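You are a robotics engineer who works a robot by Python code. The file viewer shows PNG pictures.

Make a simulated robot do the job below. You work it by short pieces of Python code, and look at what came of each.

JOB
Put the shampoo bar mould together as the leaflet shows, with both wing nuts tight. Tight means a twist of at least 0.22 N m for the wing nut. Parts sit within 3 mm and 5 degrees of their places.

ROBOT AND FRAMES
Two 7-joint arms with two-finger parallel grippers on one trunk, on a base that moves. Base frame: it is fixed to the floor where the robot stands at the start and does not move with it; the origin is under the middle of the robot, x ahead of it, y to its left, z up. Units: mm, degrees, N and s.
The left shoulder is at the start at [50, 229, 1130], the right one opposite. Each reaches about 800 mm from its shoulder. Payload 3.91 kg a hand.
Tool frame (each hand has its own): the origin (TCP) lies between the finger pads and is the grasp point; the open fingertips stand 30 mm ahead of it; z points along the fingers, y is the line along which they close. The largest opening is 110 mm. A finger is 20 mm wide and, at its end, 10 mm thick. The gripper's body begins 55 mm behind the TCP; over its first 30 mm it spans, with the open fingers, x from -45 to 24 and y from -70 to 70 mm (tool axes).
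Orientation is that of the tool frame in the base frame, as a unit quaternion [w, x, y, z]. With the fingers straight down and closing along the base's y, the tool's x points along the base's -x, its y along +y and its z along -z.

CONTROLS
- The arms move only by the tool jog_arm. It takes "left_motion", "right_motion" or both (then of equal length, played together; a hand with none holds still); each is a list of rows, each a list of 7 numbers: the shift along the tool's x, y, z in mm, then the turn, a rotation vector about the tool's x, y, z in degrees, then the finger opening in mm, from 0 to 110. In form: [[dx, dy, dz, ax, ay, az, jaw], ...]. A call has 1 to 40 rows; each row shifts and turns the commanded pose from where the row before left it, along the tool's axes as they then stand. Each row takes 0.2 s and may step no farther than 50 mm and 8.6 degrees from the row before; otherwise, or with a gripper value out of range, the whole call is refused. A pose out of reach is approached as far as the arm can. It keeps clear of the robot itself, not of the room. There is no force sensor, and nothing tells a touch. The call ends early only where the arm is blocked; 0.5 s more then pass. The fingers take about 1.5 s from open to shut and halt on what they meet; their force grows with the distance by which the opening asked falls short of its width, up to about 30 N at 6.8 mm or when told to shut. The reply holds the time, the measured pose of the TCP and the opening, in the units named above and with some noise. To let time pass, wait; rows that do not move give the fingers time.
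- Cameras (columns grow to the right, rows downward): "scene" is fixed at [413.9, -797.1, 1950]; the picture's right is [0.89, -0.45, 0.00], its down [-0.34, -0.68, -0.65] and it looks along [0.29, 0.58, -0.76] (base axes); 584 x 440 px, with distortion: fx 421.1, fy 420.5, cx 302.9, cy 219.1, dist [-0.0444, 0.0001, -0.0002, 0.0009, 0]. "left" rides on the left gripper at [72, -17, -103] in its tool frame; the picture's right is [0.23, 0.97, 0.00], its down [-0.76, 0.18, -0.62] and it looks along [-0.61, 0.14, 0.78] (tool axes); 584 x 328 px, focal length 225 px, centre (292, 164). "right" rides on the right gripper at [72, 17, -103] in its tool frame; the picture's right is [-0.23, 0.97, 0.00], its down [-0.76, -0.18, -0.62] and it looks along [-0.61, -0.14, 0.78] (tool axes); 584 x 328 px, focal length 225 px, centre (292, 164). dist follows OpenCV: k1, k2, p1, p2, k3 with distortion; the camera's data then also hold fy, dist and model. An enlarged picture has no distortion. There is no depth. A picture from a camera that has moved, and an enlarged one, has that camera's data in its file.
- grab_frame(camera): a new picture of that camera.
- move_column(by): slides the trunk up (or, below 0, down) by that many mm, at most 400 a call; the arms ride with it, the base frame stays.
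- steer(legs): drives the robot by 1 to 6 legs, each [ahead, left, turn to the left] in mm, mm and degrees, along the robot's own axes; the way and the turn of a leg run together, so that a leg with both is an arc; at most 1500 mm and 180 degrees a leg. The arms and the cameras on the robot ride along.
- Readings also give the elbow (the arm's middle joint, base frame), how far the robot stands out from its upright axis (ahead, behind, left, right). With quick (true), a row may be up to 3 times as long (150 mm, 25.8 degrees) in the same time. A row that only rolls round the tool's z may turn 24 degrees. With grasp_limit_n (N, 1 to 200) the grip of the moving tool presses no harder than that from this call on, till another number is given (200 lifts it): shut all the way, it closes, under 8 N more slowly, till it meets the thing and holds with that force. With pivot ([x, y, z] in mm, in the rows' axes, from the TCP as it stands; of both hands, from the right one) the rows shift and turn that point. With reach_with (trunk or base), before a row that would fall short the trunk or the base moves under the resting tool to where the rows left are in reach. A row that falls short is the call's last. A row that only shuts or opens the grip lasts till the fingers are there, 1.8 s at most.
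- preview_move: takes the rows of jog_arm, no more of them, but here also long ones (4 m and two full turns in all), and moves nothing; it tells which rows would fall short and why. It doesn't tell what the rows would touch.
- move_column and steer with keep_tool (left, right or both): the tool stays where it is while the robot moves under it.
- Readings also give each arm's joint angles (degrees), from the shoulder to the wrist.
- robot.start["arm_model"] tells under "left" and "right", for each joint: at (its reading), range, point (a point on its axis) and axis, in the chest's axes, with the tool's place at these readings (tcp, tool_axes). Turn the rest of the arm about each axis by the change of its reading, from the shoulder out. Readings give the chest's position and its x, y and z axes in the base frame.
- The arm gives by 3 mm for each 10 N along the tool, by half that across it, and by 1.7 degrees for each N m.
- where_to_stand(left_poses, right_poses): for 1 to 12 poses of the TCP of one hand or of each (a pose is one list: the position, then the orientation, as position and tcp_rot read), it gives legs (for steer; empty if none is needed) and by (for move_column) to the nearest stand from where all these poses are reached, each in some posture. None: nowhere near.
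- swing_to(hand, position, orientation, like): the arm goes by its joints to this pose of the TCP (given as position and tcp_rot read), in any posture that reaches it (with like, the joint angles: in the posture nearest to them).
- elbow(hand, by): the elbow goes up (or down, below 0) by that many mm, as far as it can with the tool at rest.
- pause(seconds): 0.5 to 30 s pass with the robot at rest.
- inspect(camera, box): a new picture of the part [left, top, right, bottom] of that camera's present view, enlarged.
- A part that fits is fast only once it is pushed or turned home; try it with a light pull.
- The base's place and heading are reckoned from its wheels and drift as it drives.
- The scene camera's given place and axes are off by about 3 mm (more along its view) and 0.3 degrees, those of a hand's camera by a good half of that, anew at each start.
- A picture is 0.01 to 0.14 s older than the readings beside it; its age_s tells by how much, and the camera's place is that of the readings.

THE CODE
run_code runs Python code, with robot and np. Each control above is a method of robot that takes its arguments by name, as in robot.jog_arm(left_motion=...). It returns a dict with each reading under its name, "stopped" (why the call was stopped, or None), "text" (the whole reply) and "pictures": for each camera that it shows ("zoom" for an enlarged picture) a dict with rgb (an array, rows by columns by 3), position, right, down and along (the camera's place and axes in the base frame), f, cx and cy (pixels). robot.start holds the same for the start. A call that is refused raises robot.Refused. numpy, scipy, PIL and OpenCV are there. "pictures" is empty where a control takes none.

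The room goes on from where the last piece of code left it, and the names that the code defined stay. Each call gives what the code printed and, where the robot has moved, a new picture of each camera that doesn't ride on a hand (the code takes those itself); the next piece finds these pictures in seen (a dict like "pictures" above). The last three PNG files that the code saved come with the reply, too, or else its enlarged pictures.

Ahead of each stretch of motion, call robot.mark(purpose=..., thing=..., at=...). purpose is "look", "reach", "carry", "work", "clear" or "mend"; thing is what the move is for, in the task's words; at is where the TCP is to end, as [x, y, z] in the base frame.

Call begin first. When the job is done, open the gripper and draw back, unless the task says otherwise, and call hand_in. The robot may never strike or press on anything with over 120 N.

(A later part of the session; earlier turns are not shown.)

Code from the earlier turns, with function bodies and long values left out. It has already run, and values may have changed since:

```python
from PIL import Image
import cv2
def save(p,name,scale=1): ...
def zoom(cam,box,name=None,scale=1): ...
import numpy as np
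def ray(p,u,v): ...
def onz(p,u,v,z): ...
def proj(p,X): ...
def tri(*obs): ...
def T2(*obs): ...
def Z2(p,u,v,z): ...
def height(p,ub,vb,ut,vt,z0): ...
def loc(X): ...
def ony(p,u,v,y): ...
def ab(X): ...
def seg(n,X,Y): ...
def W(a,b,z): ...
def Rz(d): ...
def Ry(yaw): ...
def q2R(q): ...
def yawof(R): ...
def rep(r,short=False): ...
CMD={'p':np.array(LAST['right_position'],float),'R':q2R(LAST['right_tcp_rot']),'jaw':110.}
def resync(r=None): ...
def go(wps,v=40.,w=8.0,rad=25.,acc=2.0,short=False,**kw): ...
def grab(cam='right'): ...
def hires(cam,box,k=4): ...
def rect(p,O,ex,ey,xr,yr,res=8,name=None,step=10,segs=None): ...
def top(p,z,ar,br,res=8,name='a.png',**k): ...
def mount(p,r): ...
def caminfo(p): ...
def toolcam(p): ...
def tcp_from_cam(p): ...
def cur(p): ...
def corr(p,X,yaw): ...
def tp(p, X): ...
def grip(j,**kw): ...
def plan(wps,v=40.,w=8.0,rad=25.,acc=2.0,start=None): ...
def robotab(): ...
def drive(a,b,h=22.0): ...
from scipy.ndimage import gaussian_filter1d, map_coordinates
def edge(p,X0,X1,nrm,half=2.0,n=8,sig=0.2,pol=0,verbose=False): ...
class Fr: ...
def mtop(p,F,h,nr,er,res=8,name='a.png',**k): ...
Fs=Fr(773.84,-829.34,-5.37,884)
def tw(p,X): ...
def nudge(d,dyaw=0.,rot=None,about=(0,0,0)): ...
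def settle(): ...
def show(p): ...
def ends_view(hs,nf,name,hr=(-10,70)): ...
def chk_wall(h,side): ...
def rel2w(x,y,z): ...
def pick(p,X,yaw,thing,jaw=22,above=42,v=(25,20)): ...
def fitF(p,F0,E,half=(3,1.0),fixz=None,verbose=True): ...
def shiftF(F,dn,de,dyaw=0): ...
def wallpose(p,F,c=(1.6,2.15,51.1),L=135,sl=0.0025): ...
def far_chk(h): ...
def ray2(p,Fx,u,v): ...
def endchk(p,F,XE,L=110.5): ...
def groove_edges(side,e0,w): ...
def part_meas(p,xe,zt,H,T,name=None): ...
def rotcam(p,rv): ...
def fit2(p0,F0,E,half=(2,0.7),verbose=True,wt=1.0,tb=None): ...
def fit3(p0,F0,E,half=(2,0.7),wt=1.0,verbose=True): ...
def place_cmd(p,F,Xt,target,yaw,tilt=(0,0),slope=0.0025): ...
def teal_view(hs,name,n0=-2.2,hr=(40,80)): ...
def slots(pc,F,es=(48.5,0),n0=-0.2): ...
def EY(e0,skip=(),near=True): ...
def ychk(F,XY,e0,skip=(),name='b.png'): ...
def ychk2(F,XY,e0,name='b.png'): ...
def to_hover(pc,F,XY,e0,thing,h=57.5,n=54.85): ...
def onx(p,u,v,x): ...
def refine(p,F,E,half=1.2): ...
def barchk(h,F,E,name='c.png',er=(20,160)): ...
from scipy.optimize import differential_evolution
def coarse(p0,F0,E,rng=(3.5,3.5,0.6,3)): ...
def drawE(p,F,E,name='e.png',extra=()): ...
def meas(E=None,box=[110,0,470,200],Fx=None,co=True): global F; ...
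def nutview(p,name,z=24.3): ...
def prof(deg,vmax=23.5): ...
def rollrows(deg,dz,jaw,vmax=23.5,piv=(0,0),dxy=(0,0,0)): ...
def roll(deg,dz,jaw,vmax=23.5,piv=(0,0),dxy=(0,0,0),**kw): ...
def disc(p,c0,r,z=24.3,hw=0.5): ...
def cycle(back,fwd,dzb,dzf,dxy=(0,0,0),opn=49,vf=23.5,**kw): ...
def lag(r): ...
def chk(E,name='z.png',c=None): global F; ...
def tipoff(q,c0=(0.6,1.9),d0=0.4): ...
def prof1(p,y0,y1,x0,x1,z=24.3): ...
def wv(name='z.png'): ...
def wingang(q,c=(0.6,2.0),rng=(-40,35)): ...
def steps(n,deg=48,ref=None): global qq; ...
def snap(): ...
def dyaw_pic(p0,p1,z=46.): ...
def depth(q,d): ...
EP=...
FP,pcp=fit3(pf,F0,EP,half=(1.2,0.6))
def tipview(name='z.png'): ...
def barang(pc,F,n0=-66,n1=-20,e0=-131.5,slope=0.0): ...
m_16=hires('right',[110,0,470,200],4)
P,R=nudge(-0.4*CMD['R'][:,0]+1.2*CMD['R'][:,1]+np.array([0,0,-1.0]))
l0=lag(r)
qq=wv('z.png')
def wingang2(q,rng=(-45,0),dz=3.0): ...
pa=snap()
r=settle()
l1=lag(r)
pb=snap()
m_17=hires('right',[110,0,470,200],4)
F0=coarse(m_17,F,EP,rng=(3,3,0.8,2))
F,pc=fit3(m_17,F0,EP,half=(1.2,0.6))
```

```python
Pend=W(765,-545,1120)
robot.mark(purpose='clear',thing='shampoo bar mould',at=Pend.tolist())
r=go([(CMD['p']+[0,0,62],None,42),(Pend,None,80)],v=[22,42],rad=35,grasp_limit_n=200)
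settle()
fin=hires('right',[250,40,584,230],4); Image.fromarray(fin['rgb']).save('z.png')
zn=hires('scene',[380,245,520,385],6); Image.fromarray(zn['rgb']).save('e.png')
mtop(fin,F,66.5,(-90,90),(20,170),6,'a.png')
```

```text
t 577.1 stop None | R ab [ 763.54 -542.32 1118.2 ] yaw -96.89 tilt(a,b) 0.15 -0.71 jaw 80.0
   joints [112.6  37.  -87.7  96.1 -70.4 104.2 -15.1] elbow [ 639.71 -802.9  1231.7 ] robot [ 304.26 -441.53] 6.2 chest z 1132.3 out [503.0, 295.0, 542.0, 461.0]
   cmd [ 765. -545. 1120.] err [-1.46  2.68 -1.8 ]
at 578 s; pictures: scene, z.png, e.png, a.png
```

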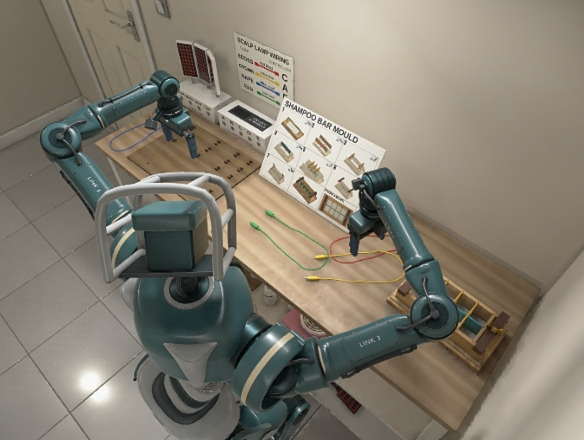

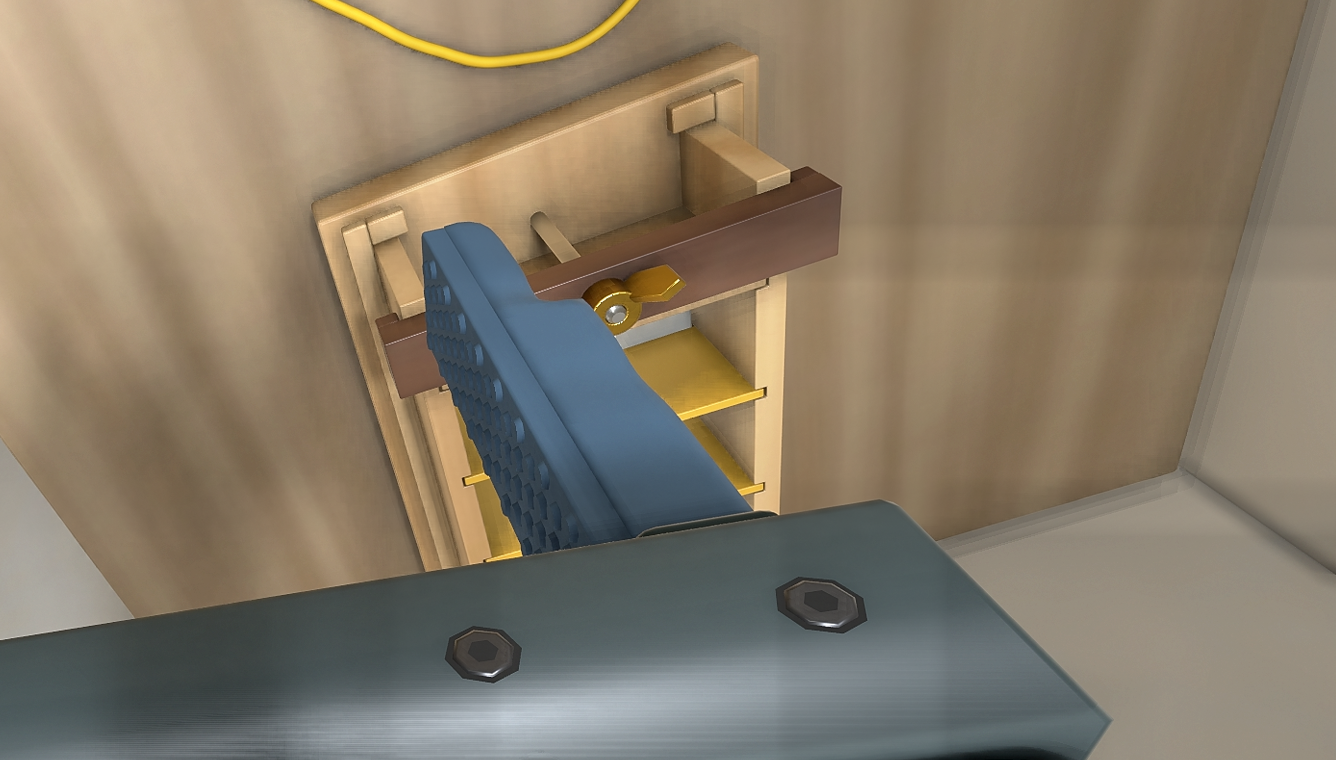

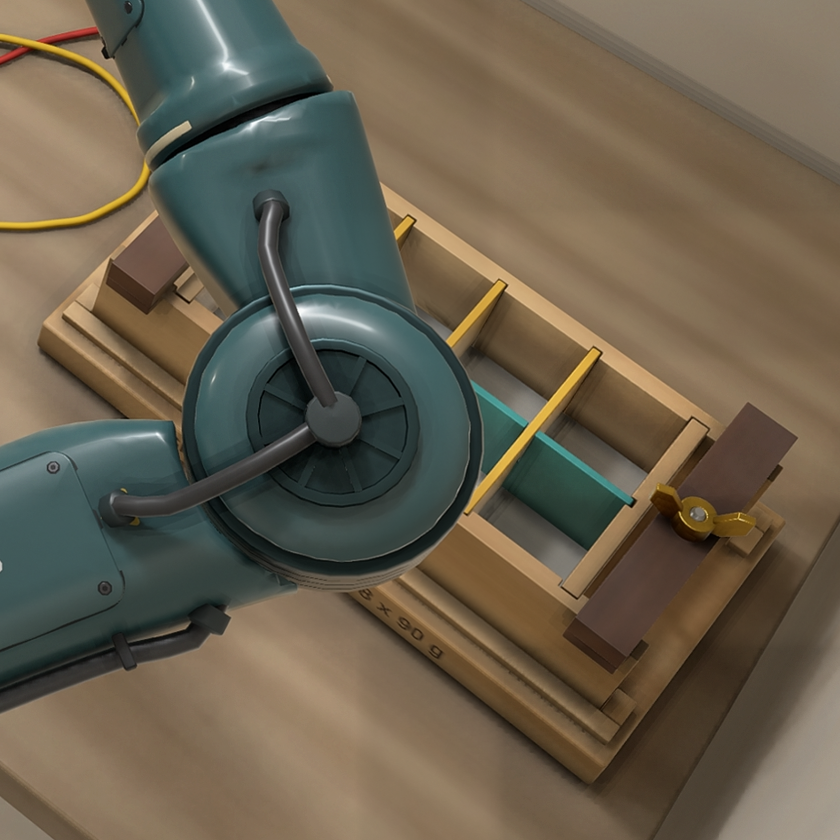

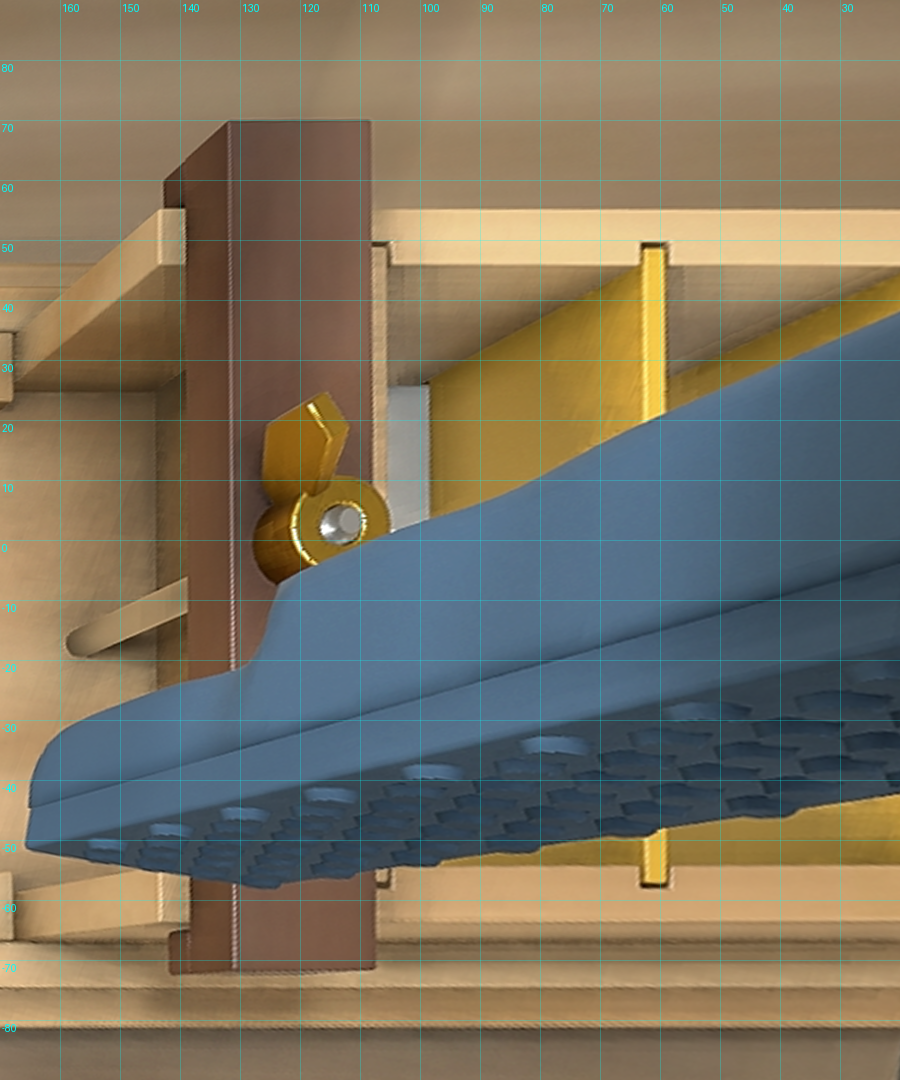

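```python
a0=robot.start['pictures']['scene']['rgb']; a1=seen['scene']['rgb']
Image.fromarray(np.hstack([a0,a1])).resize((1752,660),Image.LANCZOS).save('a.png')
zl_=hires('scene',[255,92,392,240],6); Image.fromarray(zl_['rgb']).save('e.png')
mtop(zn,Fs,55,(-90,110),(-170,170),4,'z.png')
```

```text
at 578 s; pictures: a.png, e.png, z.png
```

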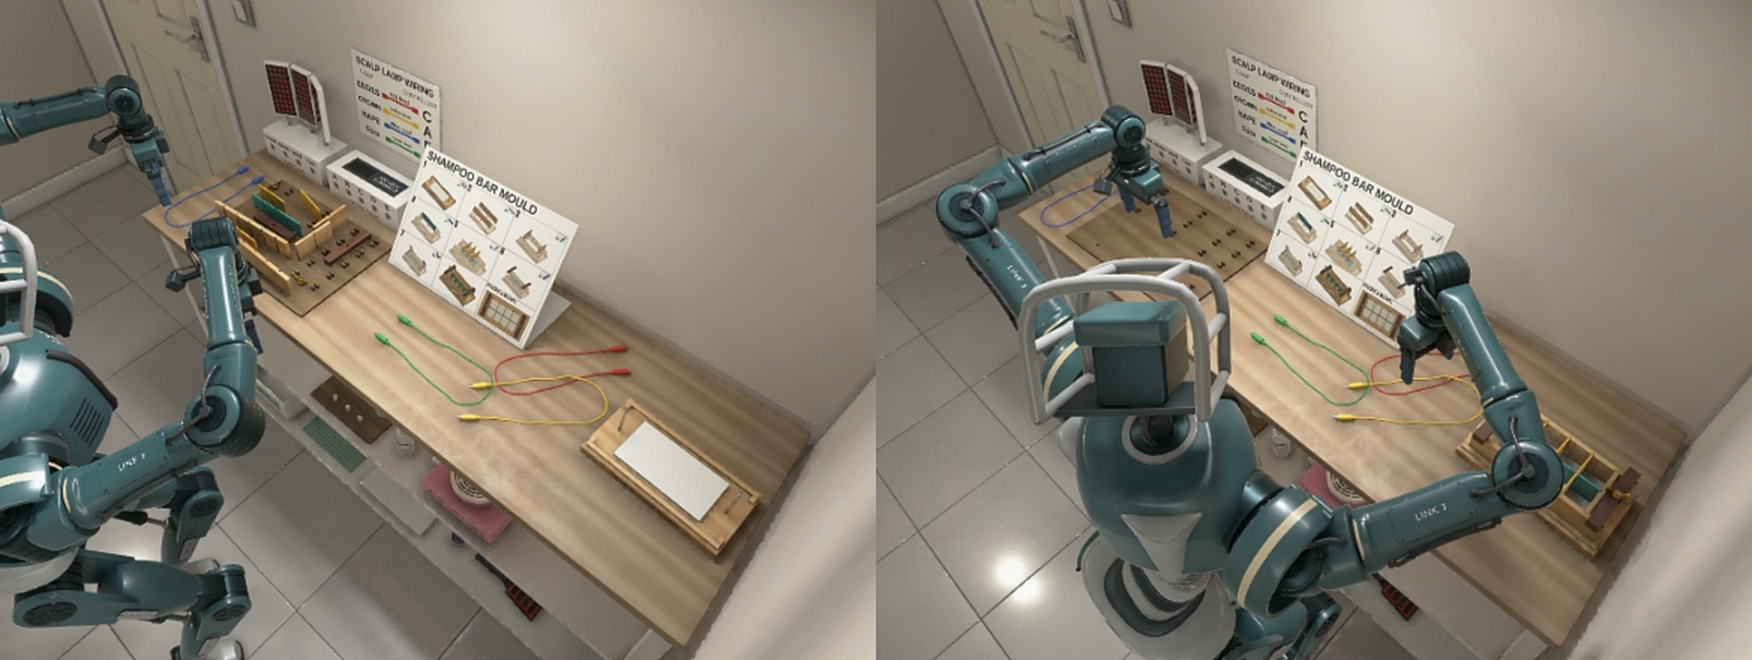

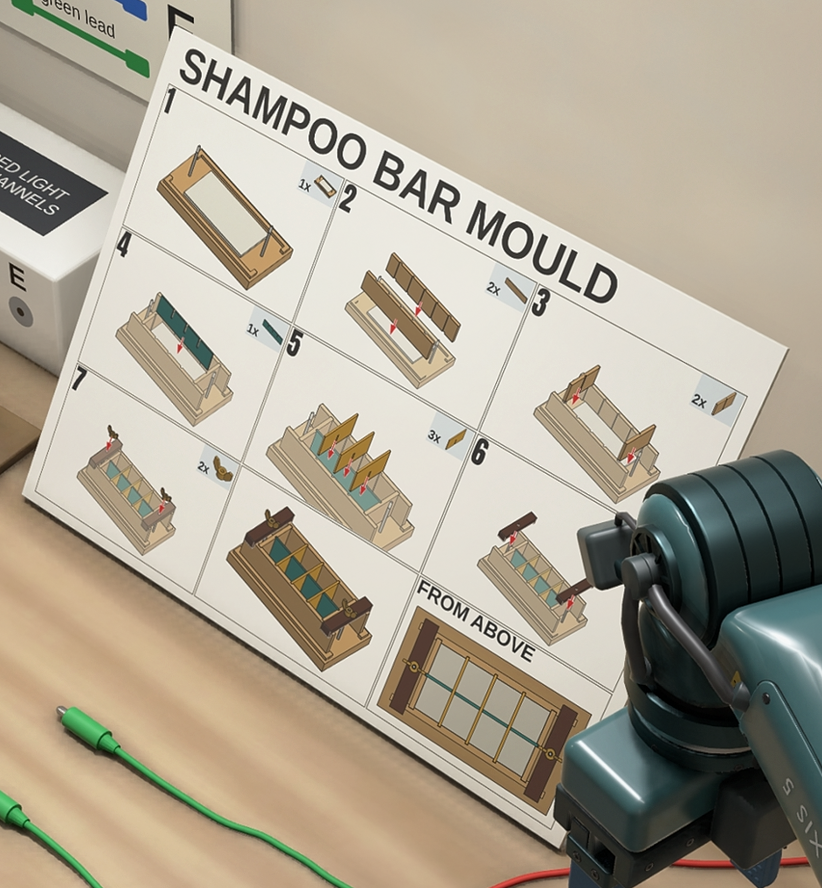

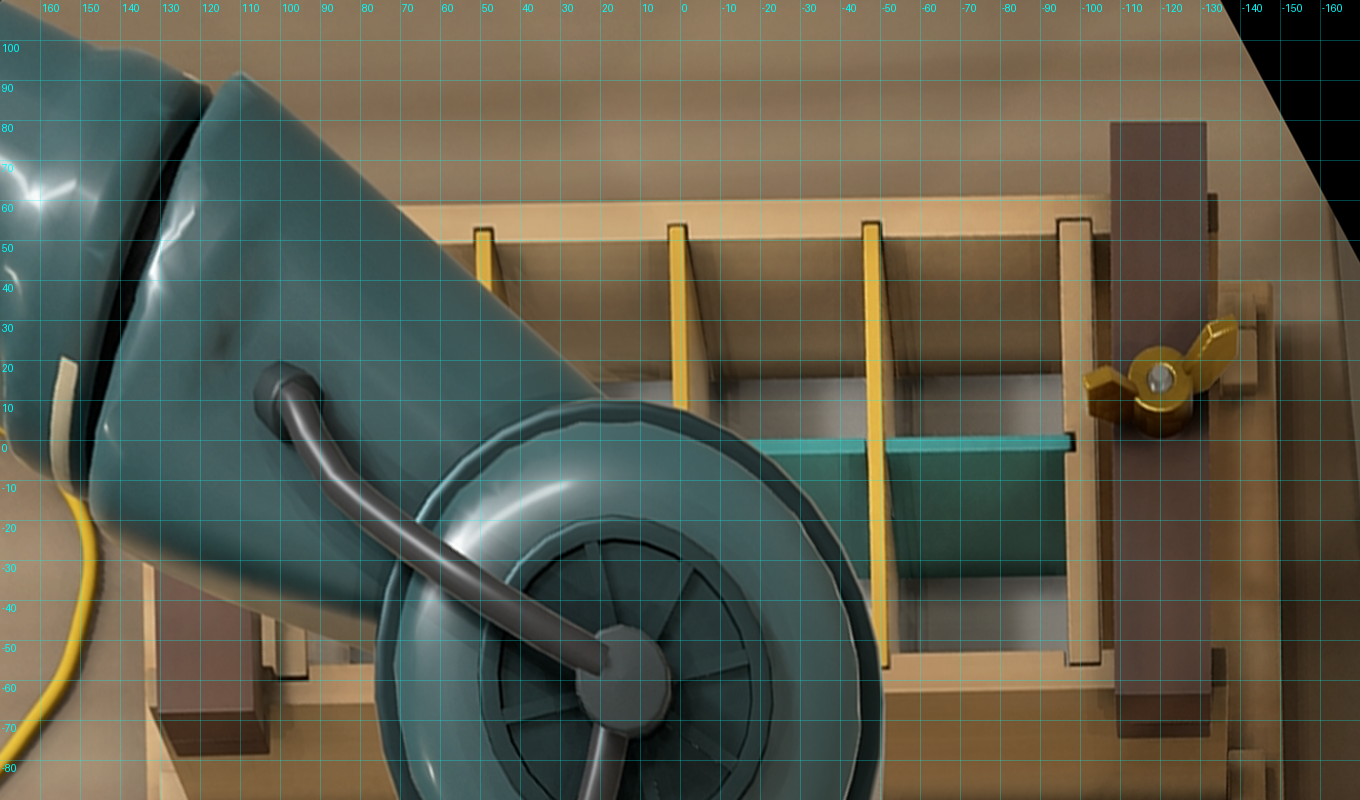

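Request:
hand_in()

```text
Handed in.
```

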